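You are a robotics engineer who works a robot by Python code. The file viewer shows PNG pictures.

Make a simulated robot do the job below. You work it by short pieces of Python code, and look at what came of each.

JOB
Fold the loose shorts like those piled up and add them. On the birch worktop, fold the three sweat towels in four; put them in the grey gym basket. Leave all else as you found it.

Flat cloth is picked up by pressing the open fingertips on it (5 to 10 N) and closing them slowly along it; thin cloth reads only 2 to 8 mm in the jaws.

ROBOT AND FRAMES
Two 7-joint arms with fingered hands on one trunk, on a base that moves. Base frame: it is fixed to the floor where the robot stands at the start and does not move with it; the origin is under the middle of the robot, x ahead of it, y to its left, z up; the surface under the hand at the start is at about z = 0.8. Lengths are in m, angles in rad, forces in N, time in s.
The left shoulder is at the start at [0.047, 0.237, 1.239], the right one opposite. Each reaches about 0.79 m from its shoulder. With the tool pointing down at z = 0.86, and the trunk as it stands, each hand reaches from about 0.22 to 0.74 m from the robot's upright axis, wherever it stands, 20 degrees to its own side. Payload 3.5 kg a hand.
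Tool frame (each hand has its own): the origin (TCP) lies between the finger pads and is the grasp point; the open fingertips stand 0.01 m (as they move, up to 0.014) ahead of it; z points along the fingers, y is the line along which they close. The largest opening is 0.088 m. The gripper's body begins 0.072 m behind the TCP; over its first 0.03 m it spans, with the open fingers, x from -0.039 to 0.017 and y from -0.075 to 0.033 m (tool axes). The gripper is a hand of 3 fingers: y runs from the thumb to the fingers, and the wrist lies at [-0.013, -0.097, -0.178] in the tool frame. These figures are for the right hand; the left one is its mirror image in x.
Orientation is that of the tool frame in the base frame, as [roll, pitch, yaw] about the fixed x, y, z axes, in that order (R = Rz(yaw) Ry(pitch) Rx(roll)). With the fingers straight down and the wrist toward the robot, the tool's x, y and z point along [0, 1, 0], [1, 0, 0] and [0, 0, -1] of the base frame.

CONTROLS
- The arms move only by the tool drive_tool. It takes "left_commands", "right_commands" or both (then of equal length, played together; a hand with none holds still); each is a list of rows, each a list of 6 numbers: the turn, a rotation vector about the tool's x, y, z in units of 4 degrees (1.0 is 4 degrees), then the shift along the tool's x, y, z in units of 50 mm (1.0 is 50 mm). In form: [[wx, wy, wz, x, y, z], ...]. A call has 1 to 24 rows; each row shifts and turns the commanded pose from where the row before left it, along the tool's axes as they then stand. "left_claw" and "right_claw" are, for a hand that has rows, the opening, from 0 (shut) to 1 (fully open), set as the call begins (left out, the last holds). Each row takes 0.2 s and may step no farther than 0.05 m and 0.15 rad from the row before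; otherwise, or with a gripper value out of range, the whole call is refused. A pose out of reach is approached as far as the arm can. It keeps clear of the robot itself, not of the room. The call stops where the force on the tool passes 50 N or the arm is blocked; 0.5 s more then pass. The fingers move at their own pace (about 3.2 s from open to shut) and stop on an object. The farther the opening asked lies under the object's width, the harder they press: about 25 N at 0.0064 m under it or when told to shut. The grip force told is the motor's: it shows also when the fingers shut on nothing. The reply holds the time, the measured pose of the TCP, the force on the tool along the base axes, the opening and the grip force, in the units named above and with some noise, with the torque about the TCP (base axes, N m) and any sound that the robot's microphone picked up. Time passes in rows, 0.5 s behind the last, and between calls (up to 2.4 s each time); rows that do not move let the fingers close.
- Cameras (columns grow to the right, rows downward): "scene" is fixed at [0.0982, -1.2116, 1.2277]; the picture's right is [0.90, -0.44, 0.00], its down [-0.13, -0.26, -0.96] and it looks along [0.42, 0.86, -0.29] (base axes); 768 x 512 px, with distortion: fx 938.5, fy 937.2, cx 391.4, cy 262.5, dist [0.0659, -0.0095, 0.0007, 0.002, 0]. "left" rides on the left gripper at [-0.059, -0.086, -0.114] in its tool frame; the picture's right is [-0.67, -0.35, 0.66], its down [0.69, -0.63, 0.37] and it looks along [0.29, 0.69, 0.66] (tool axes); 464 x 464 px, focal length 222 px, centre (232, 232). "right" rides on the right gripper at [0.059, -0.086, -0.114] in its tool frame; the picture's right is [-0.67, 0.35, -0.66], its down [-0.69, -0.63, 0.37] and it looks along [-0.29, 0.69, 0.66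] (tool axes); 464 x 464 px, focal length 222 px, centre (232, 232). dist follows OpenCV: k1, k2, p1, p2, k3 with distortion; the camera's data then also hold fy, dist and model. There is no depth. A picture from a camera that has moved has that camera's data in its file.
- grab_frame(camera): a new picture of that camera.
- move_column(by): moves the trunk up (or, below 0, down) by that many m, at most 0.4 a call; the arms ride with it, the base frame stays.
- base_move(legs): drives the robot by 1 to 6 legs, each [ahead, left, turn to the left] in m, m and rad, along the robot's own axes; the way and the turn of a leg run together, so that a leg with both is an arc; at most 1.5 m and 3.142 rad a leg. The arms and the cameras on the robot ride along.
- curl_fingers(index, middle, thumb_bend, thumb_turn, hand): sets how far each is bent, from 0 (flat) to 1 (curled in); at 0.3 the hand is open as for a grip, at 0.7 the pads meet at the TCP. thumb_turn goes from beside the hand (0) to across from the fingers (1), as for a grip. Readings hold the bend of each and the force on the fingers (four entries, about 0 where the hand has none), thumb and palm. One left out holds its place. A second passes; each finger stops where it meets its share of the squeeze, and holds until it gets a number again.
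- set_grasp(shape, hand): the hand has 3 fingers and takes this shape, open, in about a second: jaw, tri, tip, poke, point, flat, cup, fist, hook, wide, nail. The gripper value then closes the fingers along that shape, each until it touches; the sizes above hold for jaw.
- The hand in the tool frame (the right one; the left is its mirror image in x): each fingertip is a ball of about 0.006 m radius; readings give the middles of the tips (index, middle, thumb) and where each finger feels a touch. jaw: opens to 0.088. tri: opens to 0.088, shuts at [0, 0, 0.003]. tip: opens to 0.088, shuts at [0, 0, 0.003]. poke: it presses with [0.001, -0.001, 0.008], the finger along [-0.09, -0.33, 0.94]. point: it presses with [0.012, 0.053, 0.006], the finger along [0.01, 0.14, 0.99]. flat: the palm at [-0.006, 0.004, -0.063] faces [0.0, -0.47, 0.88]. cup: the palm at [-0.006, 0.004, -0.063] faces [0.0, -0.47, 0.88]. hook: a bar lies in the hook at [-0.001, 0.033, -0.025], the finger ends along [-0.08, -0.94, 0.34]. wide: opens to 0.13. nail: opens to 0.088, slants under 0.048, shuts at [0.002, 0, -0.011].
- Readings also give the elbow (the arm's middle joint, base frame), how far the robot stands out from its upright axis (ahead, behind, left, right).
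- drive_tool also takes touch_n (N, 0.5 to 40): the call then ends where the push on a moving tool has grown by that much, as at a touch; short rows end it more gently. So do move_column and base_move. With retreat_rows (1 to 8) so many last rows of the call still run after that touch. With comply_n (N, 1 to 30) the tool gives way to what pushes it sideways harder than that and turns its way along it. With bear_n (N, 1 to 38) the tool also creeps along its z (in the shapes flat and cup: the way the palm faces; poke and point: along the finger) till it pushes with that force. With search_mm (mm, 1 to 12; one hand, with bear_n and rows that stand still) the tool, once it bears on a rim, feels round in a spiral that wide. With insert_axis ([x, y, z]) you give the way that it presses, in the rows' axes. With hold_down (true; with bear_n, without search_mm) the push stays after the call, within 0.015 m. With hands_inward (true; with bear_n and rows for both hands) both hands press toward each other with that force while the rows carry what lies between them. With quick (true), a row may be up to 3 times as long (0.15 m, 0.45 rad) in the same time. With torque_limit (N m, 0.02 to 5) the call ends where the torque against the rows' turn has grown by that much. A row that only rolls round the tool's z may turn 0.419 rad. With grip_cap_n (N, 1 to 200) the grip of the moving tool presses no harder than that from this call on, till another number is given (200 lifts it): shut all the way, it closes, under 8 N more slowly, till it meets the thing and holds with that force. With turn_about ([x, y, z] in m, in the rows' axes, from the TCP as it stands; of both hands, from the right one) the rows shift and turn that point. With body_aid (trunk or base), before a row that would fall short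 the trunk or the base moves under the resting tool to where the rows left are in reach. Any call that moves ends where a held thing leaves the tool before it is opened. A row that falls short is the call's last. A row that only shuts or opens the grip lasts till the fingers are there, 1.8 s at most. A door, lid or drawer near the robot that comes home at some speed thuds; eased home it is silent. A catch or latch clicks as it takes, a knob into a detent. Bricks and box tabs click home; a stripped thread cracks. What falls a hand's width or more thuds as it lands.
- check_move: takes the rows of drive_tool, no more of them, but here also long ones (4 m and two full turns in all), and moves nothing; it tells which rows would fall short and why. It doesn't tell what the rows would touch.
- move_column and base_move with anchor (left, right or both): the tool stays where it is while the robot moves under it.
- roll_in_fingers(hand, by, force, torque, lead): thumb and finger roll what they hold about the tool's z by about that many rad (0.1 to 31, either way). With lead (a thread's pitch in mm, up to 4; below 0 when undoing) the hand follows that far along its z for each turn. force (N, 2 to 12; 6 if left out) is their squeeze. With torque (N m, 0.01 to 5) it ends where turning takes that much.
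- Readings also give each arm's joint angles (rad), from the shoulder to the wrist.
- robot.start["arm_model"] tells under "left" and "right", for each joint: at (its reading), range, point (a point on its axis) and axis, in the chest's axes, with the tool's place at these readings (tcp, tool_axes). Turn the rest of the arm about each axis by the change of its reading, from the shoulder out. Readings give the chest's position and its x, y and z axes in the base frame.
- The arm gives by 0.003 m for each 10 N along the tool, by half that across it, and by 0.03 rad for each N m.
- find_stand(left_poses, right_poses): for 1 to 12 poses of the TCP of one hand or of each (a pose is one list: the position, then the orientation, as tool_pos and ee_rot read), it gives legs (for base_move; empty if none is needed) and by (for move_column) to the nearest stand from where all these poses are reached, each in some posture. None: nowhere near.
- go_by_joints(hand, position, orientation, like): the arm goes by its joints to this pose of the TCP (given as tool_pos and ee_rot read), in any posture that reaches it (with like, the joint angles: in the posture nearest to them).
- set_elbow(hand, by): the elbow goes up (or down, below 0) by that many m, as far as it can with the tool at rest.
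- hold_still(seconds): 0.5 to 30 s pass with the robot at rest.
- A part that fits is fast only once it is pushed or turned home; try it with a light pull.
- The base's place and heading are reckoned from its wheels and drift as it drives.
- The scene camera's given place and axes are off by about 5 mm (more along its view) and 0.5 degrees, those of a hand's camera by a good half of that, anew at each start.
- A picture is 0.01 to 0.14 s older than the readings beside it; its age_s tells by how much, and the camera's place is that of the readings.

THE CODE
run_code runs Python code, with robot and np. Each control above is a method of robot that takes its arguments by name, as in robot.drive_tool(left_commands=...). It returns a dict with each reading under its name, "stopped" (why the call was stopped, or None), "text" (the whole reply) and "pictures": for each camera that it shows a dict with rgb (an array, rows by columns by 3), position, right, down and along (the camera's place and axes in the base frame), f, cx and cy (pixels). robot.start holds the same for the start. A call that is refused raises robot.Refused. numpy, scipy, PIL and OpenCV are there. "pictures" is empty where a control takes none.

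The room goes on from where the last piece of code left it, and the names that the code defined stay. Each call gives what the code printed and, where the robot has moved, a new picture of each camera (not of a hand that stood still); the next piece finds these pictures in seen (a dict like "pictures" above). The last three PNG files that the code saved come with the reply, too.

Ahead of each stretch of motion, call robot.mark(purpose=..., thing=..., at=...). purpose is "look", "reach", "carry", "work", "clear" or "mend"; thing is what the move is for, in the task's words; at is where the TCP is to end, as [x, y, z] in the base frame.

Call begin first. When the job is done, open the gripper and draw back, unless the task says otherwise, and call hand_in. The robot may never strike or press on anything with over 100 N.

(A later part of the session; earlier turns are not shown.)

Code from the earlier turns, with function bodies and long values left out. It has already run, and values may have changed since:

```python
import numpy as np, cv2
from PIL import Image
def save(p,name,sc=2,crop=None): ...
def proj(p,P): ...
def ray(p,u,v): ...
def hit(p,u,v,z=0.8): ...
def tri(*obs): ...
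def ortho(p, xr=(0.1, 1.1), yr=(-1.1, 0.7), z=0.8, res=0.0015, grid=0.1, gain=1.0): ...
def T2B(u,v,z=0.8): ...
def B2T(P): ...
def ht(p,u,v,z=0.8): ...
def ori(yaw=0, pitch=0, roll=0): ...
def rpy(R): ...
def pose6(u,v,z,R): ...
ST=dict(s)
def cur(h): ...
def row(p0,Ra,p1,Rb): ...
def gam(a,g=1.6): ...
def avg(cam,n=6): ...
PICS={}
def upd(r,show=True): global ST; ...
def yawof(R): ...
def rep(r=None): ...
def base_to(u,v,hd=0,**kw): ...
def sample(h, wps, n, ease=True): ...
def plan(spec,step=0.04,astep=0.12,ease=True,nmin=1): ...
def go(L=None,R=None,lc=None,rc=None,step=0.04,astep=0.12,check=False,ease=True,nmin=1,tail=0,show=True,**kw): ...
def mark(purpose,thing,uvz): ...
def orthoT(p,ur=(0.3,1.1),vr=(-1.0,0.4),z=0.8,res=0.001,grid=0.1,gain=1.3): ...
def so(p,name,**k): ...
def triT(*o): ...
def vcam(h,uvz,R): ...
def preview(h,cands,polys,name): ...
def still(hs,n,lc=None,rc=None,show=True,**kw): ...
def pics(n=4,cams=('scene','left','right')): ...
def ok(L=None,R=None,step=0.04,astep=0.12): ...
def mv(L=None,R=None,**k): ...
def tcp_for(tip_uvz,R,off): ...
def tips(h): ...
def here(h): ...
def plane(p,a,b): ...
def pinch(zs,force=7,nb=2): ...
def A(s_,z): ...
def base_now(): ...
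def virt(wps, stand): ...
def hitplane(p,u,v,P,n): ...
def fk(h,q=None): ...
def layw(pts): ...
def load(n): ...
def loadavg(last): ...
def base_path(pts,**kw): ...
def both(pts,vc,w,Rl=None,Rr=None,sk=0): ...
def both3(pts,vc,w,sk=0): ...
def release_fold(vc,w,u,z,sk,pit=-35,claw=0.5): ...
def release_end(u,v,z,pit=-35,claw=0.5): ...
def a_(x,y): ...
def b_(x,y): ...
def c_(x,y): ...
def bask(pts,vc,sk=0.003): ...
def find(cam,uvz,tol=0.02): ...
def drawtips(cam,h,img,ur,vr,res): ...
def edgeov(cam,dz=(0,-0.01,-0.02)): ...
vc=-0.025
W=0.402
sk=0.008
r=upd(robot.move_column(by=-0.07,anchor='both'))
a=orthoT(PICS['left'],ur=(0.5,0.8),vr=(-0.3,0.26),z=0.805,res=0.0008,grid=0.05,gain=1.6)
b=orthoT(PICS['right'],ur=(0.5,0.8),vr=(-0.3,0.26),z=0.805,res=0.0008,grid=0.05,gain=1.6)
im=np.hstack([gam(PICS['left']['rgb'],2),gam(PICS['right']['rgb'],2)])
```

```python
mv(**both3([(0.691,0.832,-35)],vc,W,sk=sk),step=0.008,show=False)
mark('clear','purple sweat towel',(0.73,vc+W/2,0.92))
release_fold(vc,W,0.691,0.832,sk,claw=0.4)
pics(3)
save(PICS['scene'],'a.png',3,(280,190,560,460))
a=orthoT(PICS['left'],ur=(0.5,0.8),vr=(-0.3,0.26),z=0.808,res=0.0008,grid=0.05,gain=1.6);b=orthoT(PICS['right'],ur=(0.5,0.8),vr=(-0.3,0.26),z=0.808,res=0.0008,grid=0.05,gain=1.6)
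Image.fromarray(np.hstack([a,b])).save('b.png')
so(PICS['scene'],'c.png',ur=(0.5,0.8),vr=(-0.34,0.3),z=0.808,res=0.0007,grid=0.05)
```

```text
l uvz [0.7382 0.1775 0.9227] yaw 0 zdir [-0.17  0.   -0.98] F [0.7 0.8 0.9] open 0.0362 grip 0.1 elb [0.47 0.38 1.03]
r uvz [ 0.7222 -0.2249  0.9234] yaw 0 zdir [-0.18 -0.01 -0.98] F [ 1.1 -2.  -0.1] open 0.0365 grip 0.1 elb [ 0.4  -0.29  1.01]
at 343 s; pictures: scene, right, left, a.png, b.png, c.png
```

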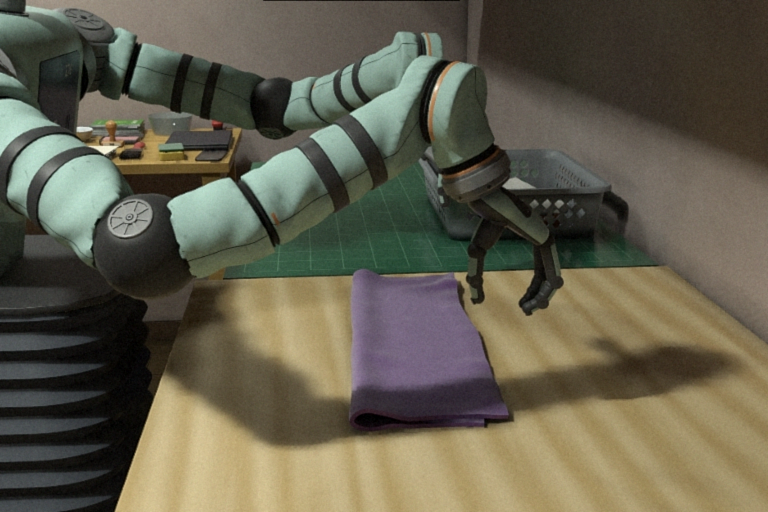

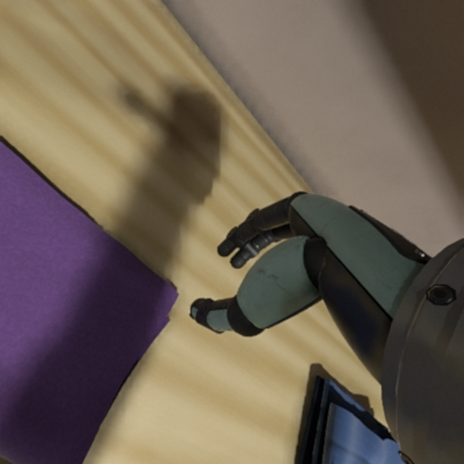

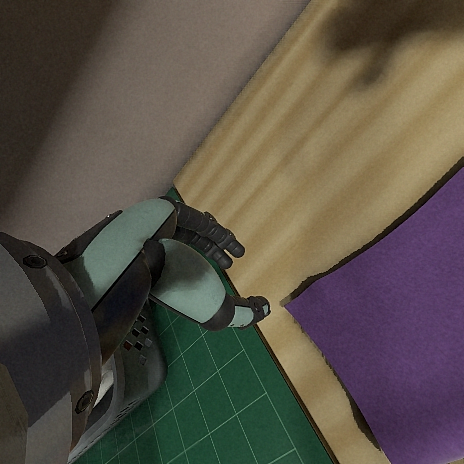

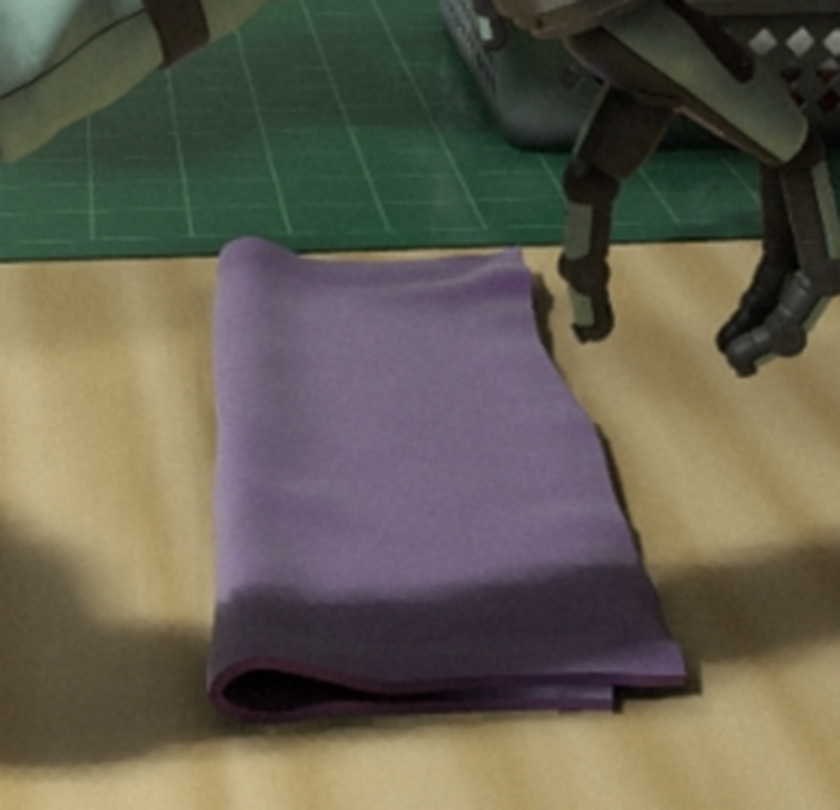

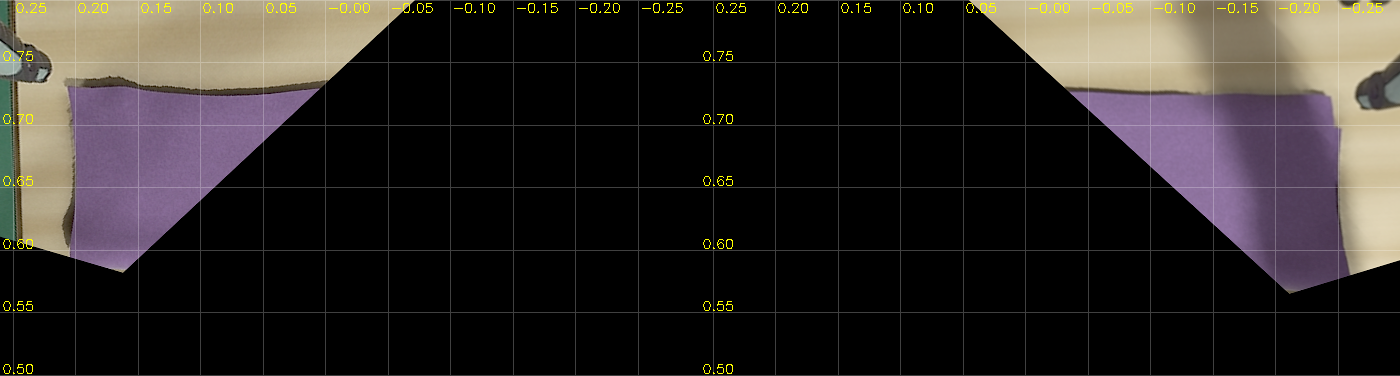

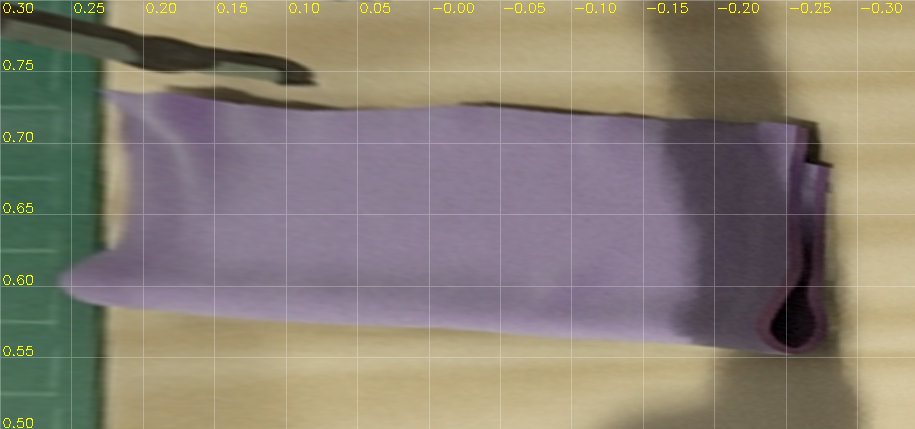

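```python
mark('reach','purple sweat towel',(0.637,-0.228,0.865))
L=[((0.66,0.28,0.98),ori(-8,-4)),((0.57,0.42,1.0),ori(-15,0))]
R=[((0.68,-0.228,0.915),ori(45,-2)),((0.637,-0.228,0.865),ori(92,5))]
mv(L=L,R=R,rc=0.5,step=0.03)
pics(3)
print(tips('right'))
ur2=(0.52,0.78);vr2=(-0.32,-0.06)
a=drawtips('right','right',orthoT(PICS['right'],ur=ur2,vr=vr2,z=0.808,res=0.0004,grid=0.02,gain=1.8),ur2,vr2,0.0004)
b=orthoT(PICS['left'],ur=ur2,vr=(0.0,0.26),z=0.808,res=0.0004,grid=0.02,gain=1.8)
Image.fromarray(np.hstack([b,a])).save('b.png')
```

```text
l uvz [0.5692 0.4211 0.9989] yaw -15 zdir [-0. -0. -1.] F [-0.8  1.2  1.3] open 0.0362 grip 0.1 elb [0.31 0.62 1.01]
r uvz [ 0.6379 -0.2283  0.865 ] yaw 92 zdir [ 0.    0.09 -1.  ] F [ 1.8 -0.6  1.6] open 0.043 grip 0.1 elb [ 0.37 -0.3   0.98]
[[ 0.632  -0.2001  0.8643]
 [ 0.6459 -0.2005  0.8647]
 [ 0.6393 -0.2562  0.8611]]
at 347 s; pictures: scene, right, left, b.png
```

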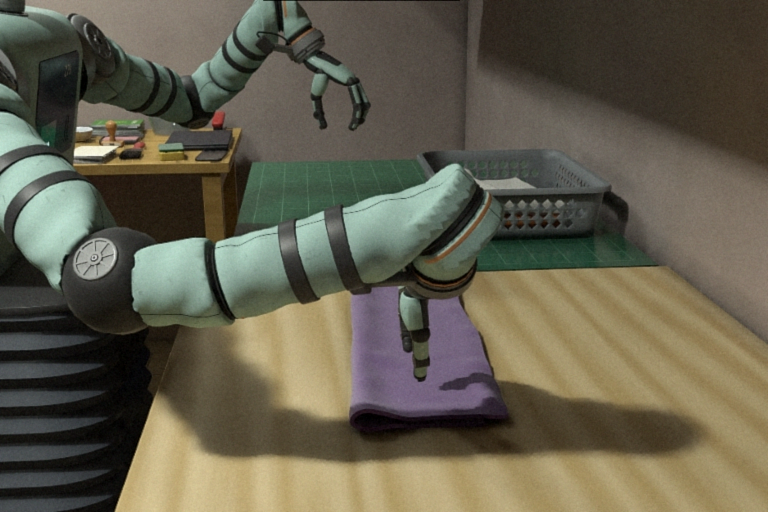

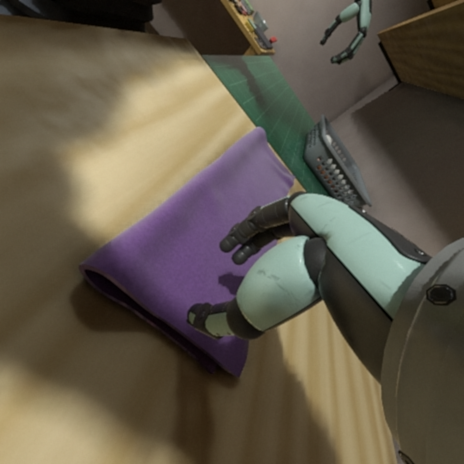

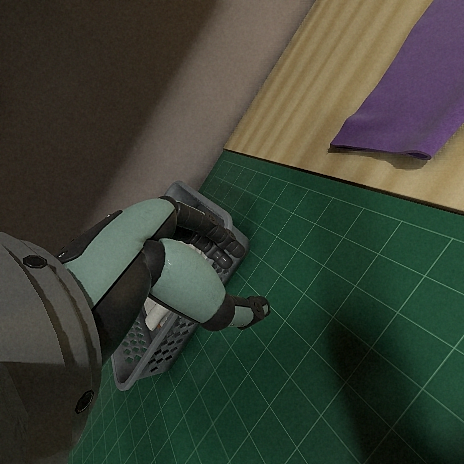

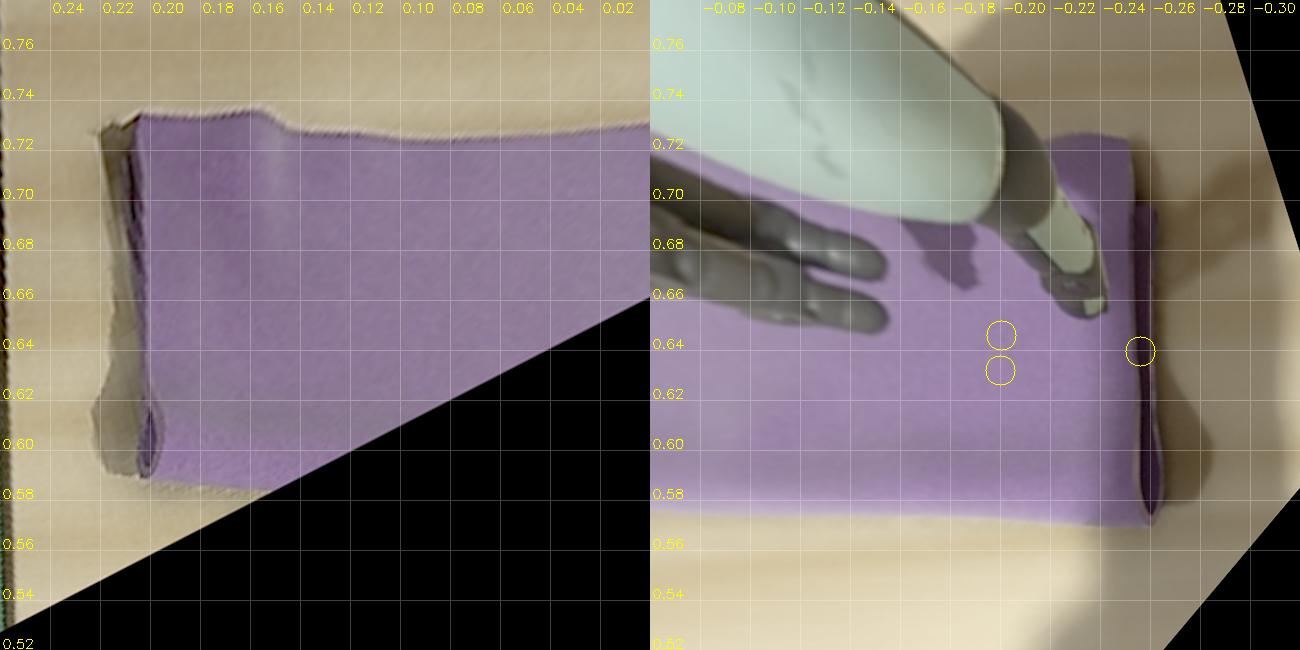

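```python
mark('reach','purple sweat towel',(0.642,-0.237,0.8145))
go(R=[((0.642,-0.237,0.835),ori(91,5))],step=0.02,show=False)
pinch({'right':(0.642,-0.237,0.8142)})
pics(3,('scene','right'))
save(PICS['scene'],'a.png',3,(300,260,560,460)); save(gam(PICS['right']['rgb'],1.6),'b.png',1.6)
```

```text
fz [2.9] [np.float64(0.8144)]
fz [6.0] [np.float64(0.8132)]
l uvz [0.5692 0.4216 0.9988] yaw -15 zdir [-0. -0. -1.] F [-1.4  1.4  1.2] open 0.0362 grip 0.0 elb [0.31 0.62 1.01]
r uvz [ 0.6422 -0.2356  0.8145] yaw 91 zdir [-0.01  0.08 -1.  ] F [ 3.8 -0.6  7.4] open 0.0012 grip 24.5 elb [ 0.37 -0.29  0.96]
t 351.6
at 352 s; pictures: scene, right, a.png, b.png
```

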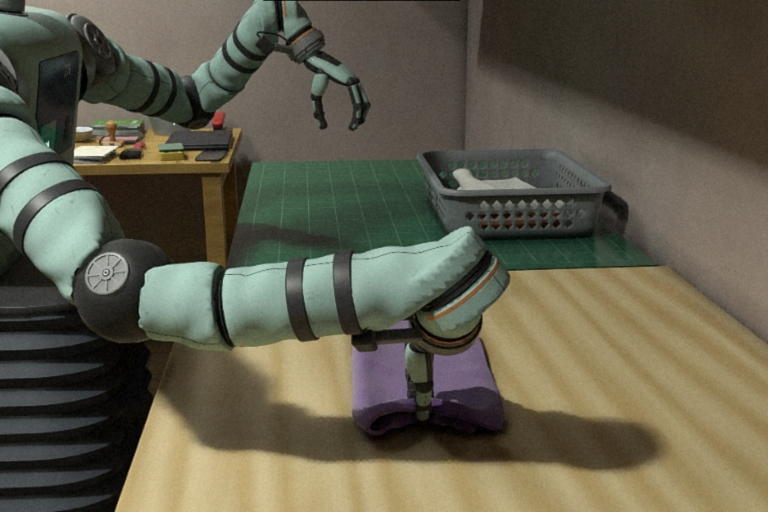

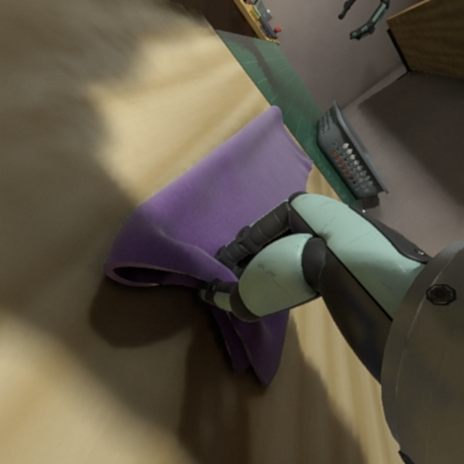

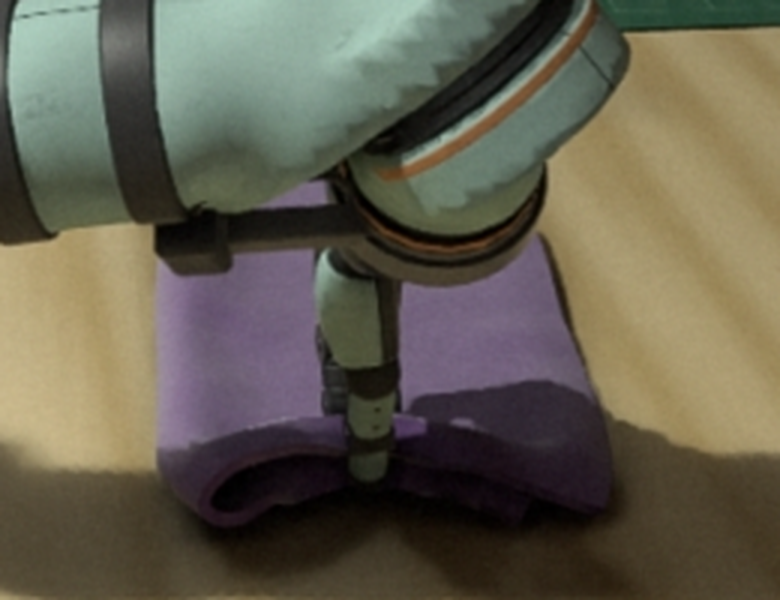

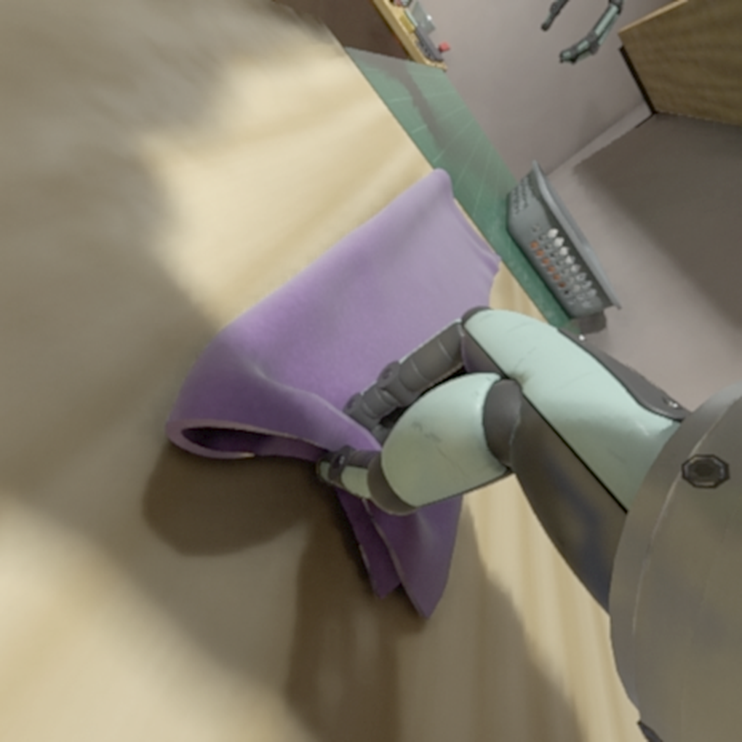

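```python
mark('work','purple sweat towel',(0.66,0.15,0.85))
mv(R=[((0.643,-0.21,0.865),ori(91,0)),((0.646,-0.135,0.94),ori(91,-8))],step=0.025)
pics(2,('scene','right'))
save(PICS['scene'],'a.png',3,(300,200,560,460)); save(gam(PICS['right']['rgb'],1.6),'b.png',1.6)
```

```text
l uvz [0.5695 0.4208 0.9986] yaw -15 zdir [-0. -0. -1.] F [-1.6  1.2 -0.2] open 0.0362 grip 0.1 elb [0.31 0.62 1.01]
r uvz [ 0.6453 -0.1357  0.9384] yaw 91 zdir [ 0.   -0.14 -0.99] F [ 2.3 -1.  -0.2] open 0.0 grip 25.2 elb [ 0.4  -0.29  1.01]
at 354 s; pictures: scene, right, a.png, b.png
```

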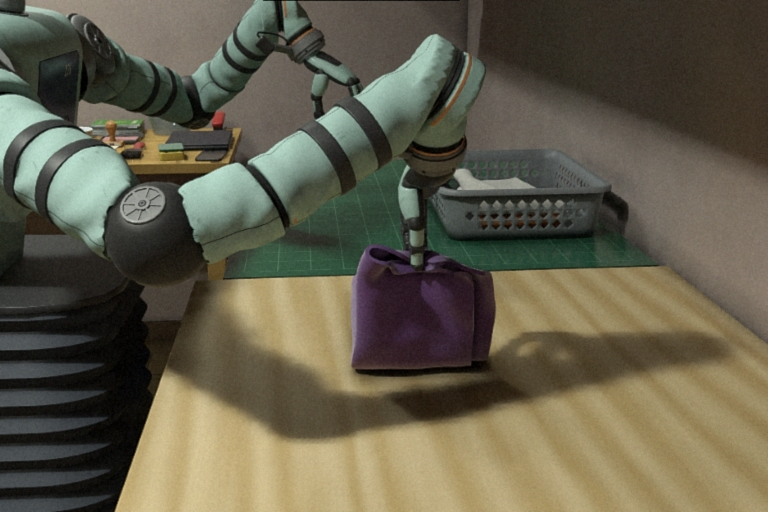

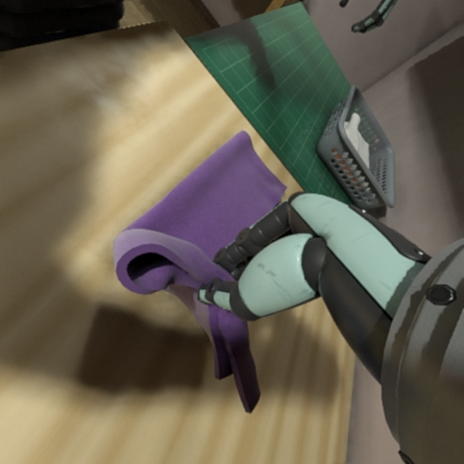

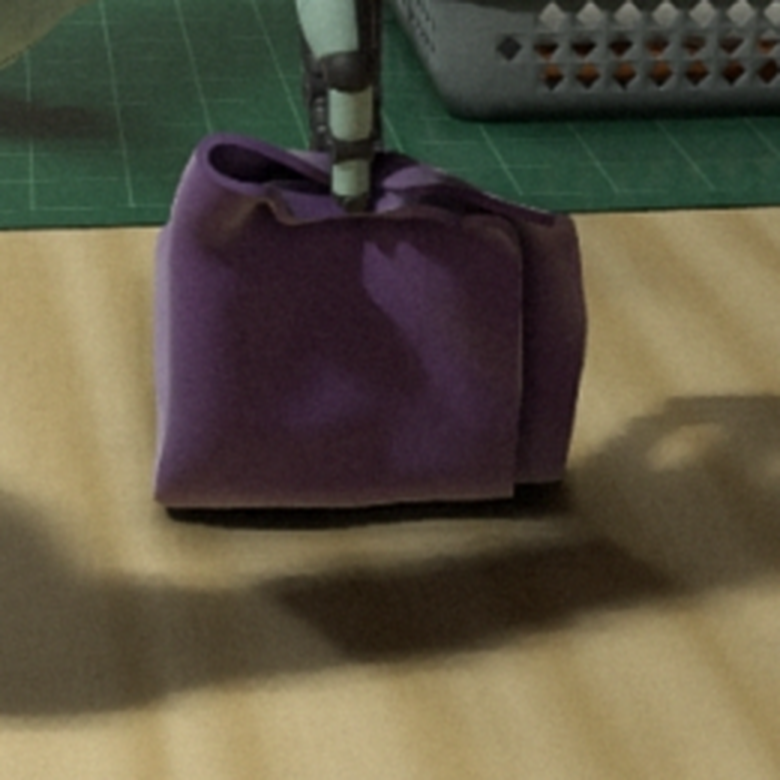

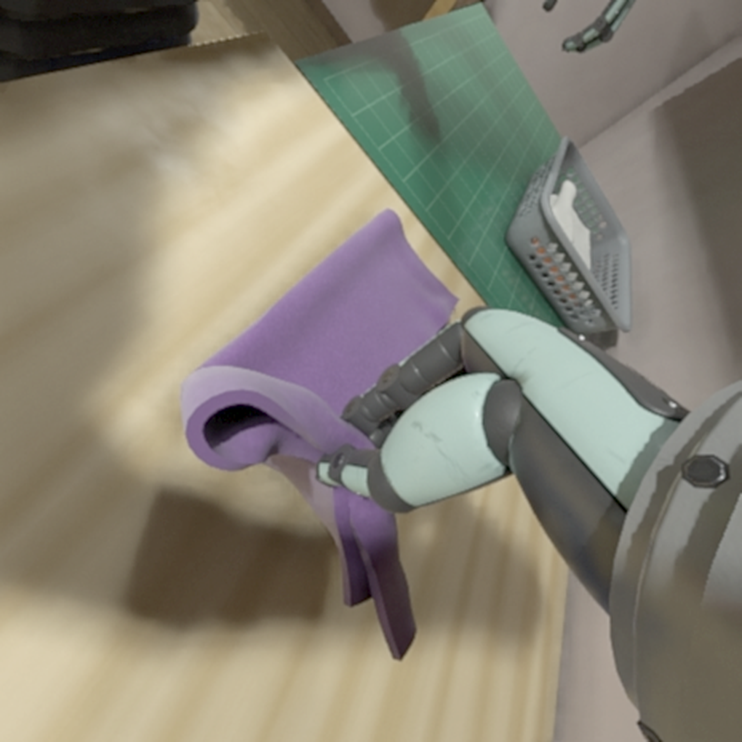

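```python
mv(R=[((0.65,-0.04,0.965),ori(91,-15)),((0.655,0.065,0.935),ori(91,-26)),((0.658,0.115,0.895),ori(91,-36)),((0.66,0.143,0.857),ori(91,-45))],step=0.022)
pics(3)
save(PICS['scene'],'a.png',4,(310,190,510,380)); save(gam(PICS['right']['rgb'],1.6),'c.png',1.6)
ur2=(0.53,0.79);vr2=(-0.1,0.25)
a=orthoT(PICS['right'],ur=ur2,vr=vr2,z=0.81,res=0.0005,grid=0.05,gain=1.8)
b=orthoT(PICS['left'],ur=ur2,vr=vr2,z=0.808,res=0.0005,grid=0.05,gain=1.8)
Image.fromarray(np.hstack([b,a])).save('b.png')
```

```text
l uvz [0.5695 0.4216 0.9982] yaw -15 zdir [-0. -0. -1.] F [-0.9  0.3  1.9] open 0.0362 grip 0.0 elb [0.31 0.62 1.01]
r uvz [0.6586 0.1424 0.8573] yaw 91 zdir [ 0.02 -0.7  -0.71] F [0.7 0.2 1.2] open 0.0 grip 24.9 elb [ 0.47 -0.01  1.05]
at 358 s; pictures: scene, right, a.png, c.png, b.png
```

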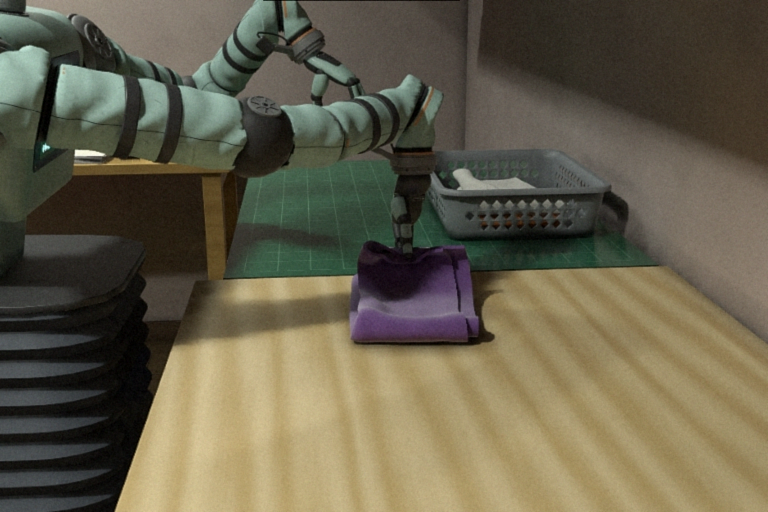

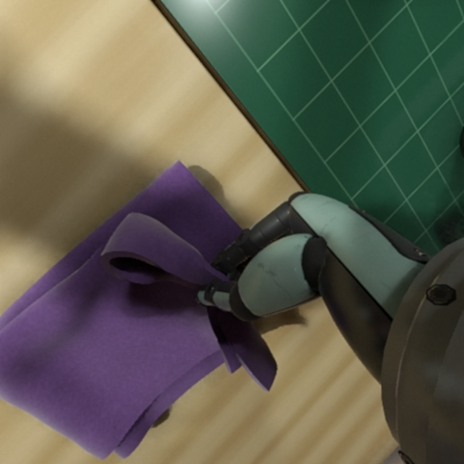

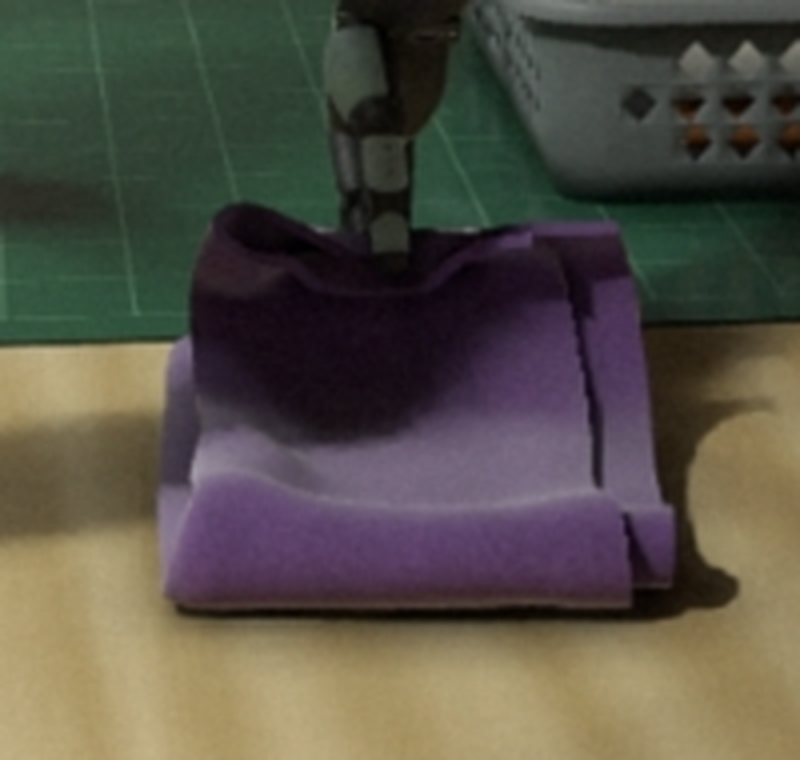

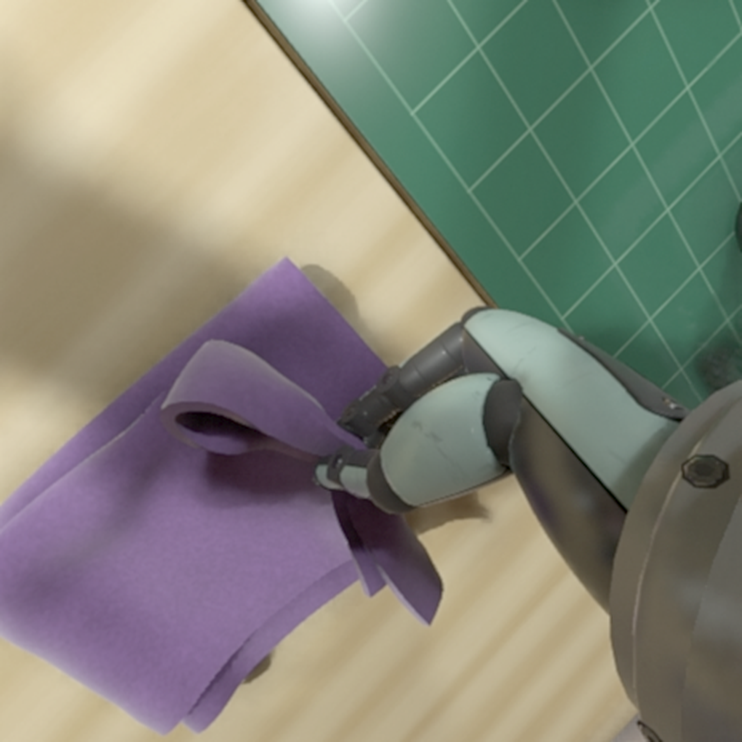

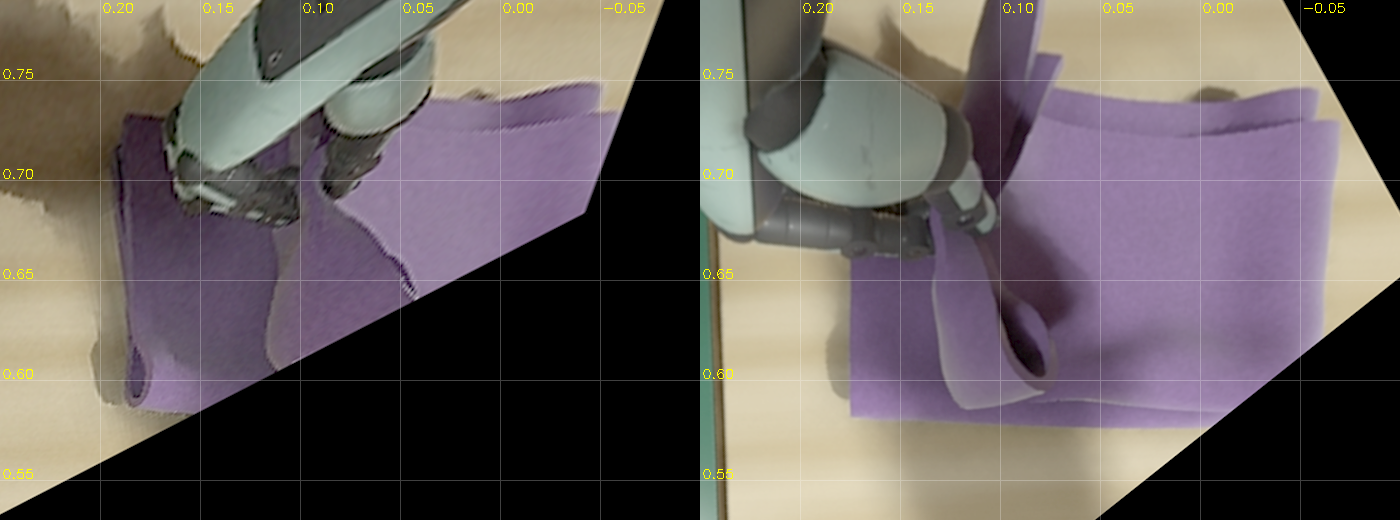

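```python
u=0.653
mv(R=[((u,0.15,0.85),ori(91,-55))],step=0.01,astep=0.08,show=False)
mark('clear','purple sweat towel',(0.64,0.18,0.95))
mv(R=[((u,0.152,0.851),ori(91,-55)),((u,0.163,0.856),ori(91,-54)),((u,0.193,0.875),ori(90,-45)),((u-0.01,0.18,0.95),ori(85,-22))],step=0.01,astep=0.06,rc=0.35)
pics(3)
save(PICS['scene'],'a.png',4,(310,190,510,380)); save(gam(PICS['left']['rgb'],1.8),'c.png',3,(250,0,464,230))
a=orthoT(PICS['right'],ur=ur2,vr=vr2,z=0.815,res=0.0005,grid=0.05,gain=1.8)
b=orthoT(PICS['left'],ur=ur2,vr=vr2,z=0.815,res=0.0005,grid=0.05,gain=1.8)
Image.fromarray(np.hstack([b,a])).save('b.png')
```

```text
CHECK: right hand would fall short: row 2, 3, 4 (row 2: the arm is stretched; short by 0.012 m and 0.017 rad; another posture of the arm reaches the last pose; with body_aid the robot looks for a place from which the rows are in reach)
Traceback (most recent call last):
  File "code137", line 4, in <module>
    mv(R=[((u,0.152,0.851),ori(91,-55)),((u,0.163,0.856),ori(91,-54)),((u,0.193,0.875),ori(90,-45)),((u-0.01,0.18,0.95),ori(85,-22))],step=0.01,astep=0.06,rc=0.35)
    ~~^^^^^^^^^^^^^^^^^^^^^^^^^^^^^^^^^^^^^^^^^^^^^^^^^^^^^^^^^^^^^^^^^^^^^^^^^^^^^^^^^^^^^^^^^^^^^^^^^^^^^^^^^^^^^^^^^^^^^^^^^^^^^^^^^^^^^^^^^^^^^^^^^^^^^^^^^^^^^
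  File "code19", line 23, in mv
    if not ok(L,R,k.get('step',0.04),k.get('astep',0.12)): raise RuntimeError('not in reach; nothing moved')
                                                           ^^^^^^^^^^^^^^^^^^^^^^^^^^^^^^^^^^^^^^^^^^^^^^^^^
RuntimeError: not in reach; nothing moved
at 359 s; pictures: scene, right
```

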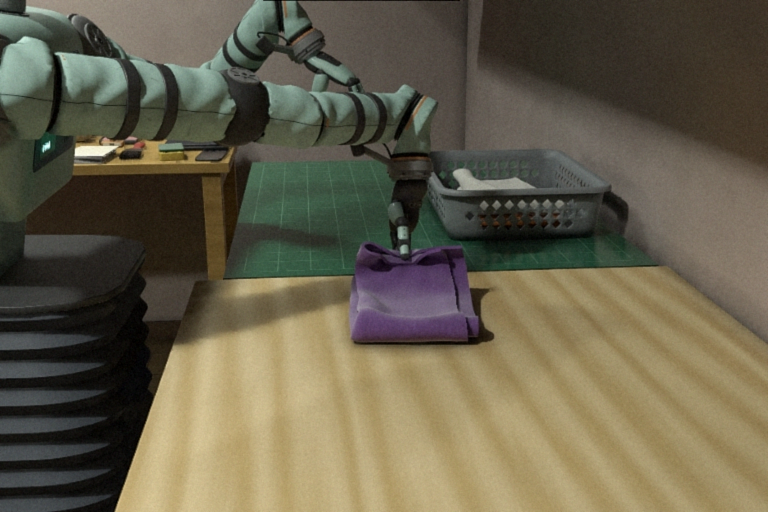

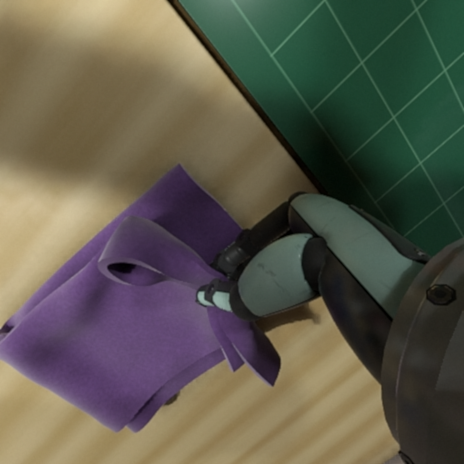

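```python
mv(R=[((u,0.151,0.851),ori(91,-53)),((u,0.161,0.855),ori(91,-48)),((u,0.192,0.873),ori(90,-34)),((u-0.01,0.18,0.95),ori(85,-15))],step=0.01,astep=0.06,rc=0.35)
pics(3)
save(PICS['scene'],'a.png',4,(310,190,510,380)); save(gam(PICS['left']['rgb'],1.8),'c.png',3,(250,0,464,230))
a=orthoT(PICS['right'],ur=ur2,vr=vr2,z=0.815,res=0.0005,grid=0.05,gain=1.8)
b=orthoT(PICS['left'],ur=ur2,vr=vr2,z=0.815,res=0.0005,grid=0.05,gain=1.8)
Image.fromarray(np.hstack([b,a])).save('b.png')
```

```text
l uvz [0.5696 0.4218 0.9981] yaw -15 zdir [-0. -0. -1.] F [0.3 1.  0.3] open 0.0362 grip 0.0 elb [0.31 0.62 1.01]
r uvz [0.6417 0.1795 0.9492] yaw 85 zdir [-0.02 -0.26 -0.96] F [ 2.3 -1.6 -0.1] open 0.0312 grip 0.1 elb [ 0.49 -0.09  1.07]
at 364 s; pictures: scene, right, a.png, c.png, b.png
```

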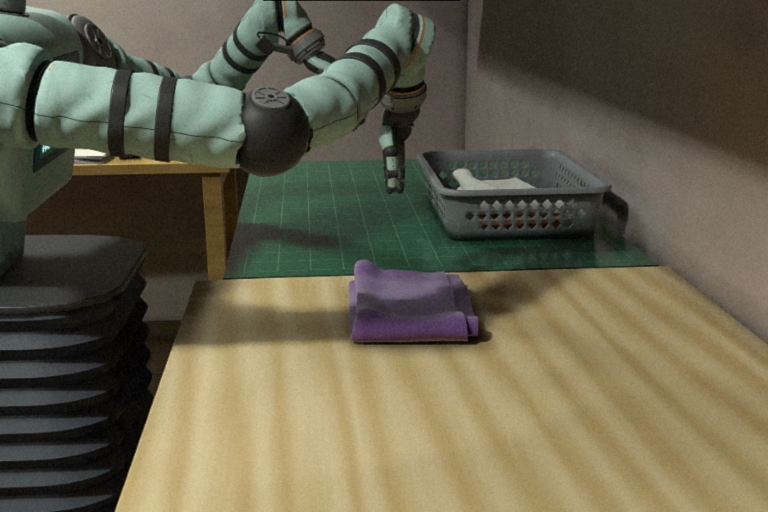

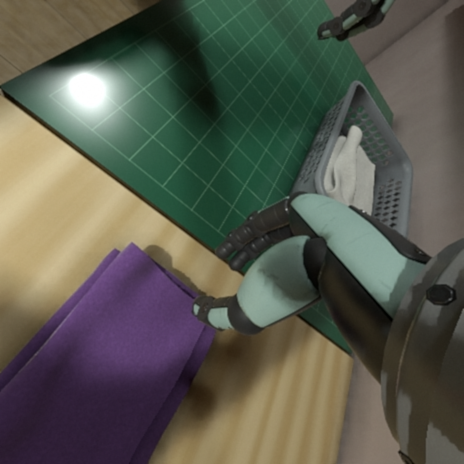

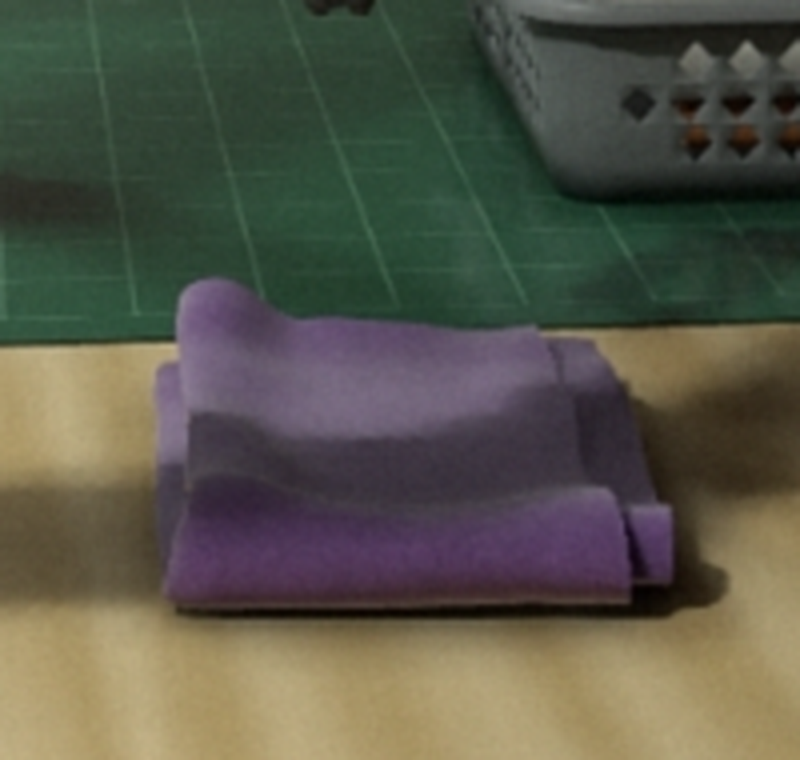

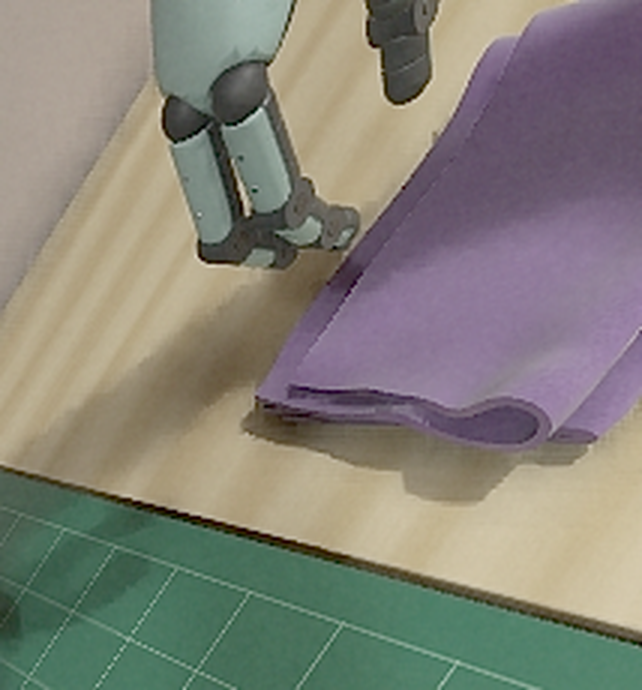

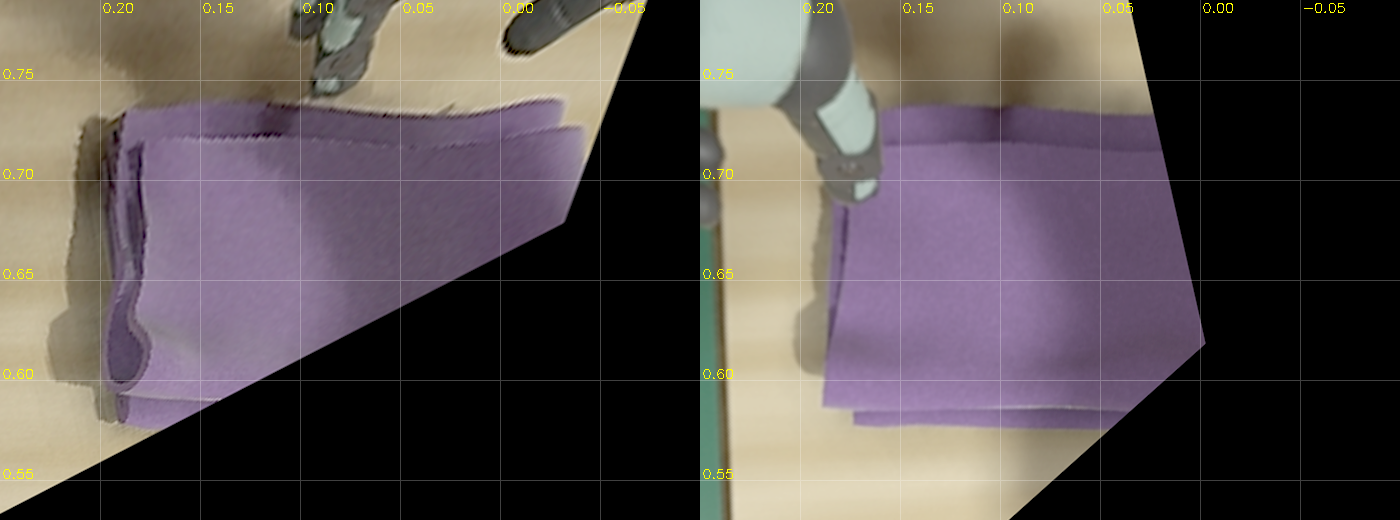

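```python
mark('reach','purple sweat towel',(0.603,0.157,0.875))
mv(L=[((0.58,0.34,0.98),ori(-12,3)),((0.60,0.20,0.93),ori(-7,6)),((0.603,0.158,0.875),ori(-6,7))],
   R=[((0.62,0.06,0.945),ori(50,-3)),((0.603,-0.02,0.92),ori(12,6)),((0.601,-0.02,0.875),ori(6,7))],step=0.03,lc=0.61,rc=0.61)
pics(3)
print(tips('left'),tips('right'))
ur2=(0.53,0.79);vr2=(-0.1,0.25)
a=drawtips('l','left',orthoT(PICS['left'],ur=ur2,vr=vr2,z=0.81,res=0.0005,grid=0.05,gain=1.8),ur2,vr2,0.0005)
b=drawtips('r','right',orthoT(PICS['right'],ur=ur2,vr=vr2,z=0.81,res=0.0005,grid=0.05,gain=1.8),ur2,vr2,0.0005)
Image.fromarray(np.hstack([a,b])).save('b.png')
```

```text
l uvz [0.6025 0.1563 0.8758] yaw -6 zdir [ 0.12 -0.01 -0.99] F [-1.5  1.6  2.1] open 0.0516 grip 0.0 elb [0.41 0.44 0.94]
r uvz [ 0.6007 -0.0197  0.8751] yaw 6 zdir [ 0.12  0.02 -0.99] F [-0.2 -0.5  0.7] open 0.0523 grip 0.0 elb [ 0.37 -0.3   0.98]
[[0.6332 0.1482 0.8768]
 [0.6365 0.1622 0.8771]
 [0.5698 0.1599 0.8695]] [[ 0.6321 -0.0108  0.8757]
 [ 0.6335 -0.0256  0.876 ]
 [ 0.5684 -0.023   0.869 ]]
at 368 s; pictures: scene, right, left, b.png
```

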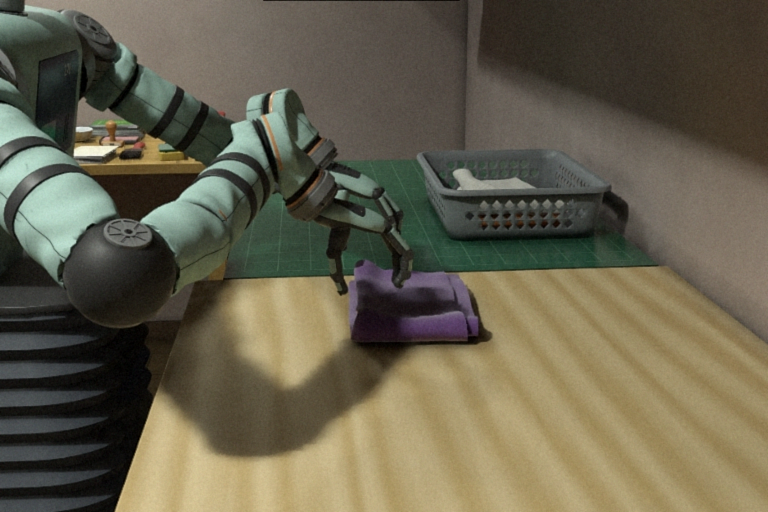

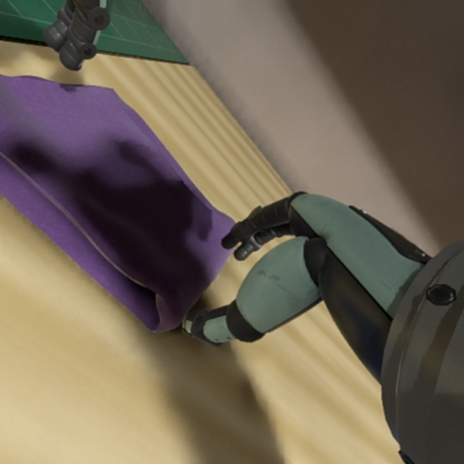

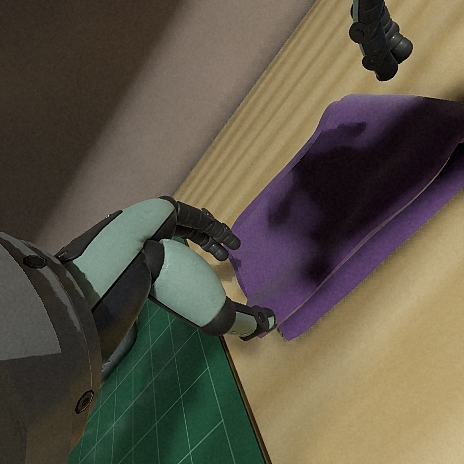

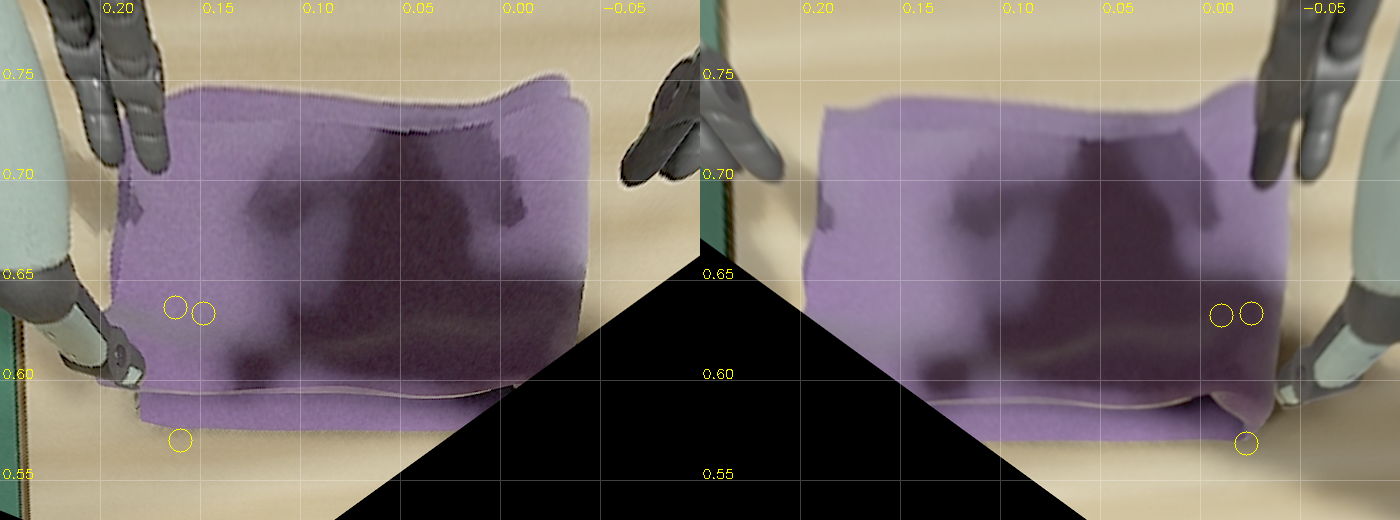

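```python
mark('reach','purple sweat towel',(0.602,0.16,0.816))
mv(L=[((0.602,0.16,0.842),ori(-6,7))],R=[((0.597,-0.009,0.842),ori(6,7))],step=0.02,show=False)
pinch({'left':(0.602,0.16,0.8158),'right':(0.597,-0.009,0.8158)})
pics(3)
save(PICS['scene'],'a.png',4,(310,200,510,370))
im=np.hstack([gam(PICS['left']['rgb'],1.8),gam(PICS['right']['rgb'],1.8)]); save(im,'c.png',1.6)
```

```text
fz [5.2, 7.3] [np.float64(0.8178), np.float64(0.818)]
l uvz [0.6018 0.1591 0.8191] yaw -6 zdir [ 0.13 -0.02 -0.99] F [0.4 0.7 6.4] open 0.0091 grip 24.9 elb [0.4  0.45 0.92]
r uvz [ 0.5968 -0.0087  0.82  ] yaw 6 zdir [ 0.13  0.02 -0.99] F [ 3.1 -0.3  7.9] open 0.0041 grip 25.3 elb [ 0.36 -0.29  0.95]
t 373.3
at 373 s; pictures: scene, right, left, a.png, c.png
```

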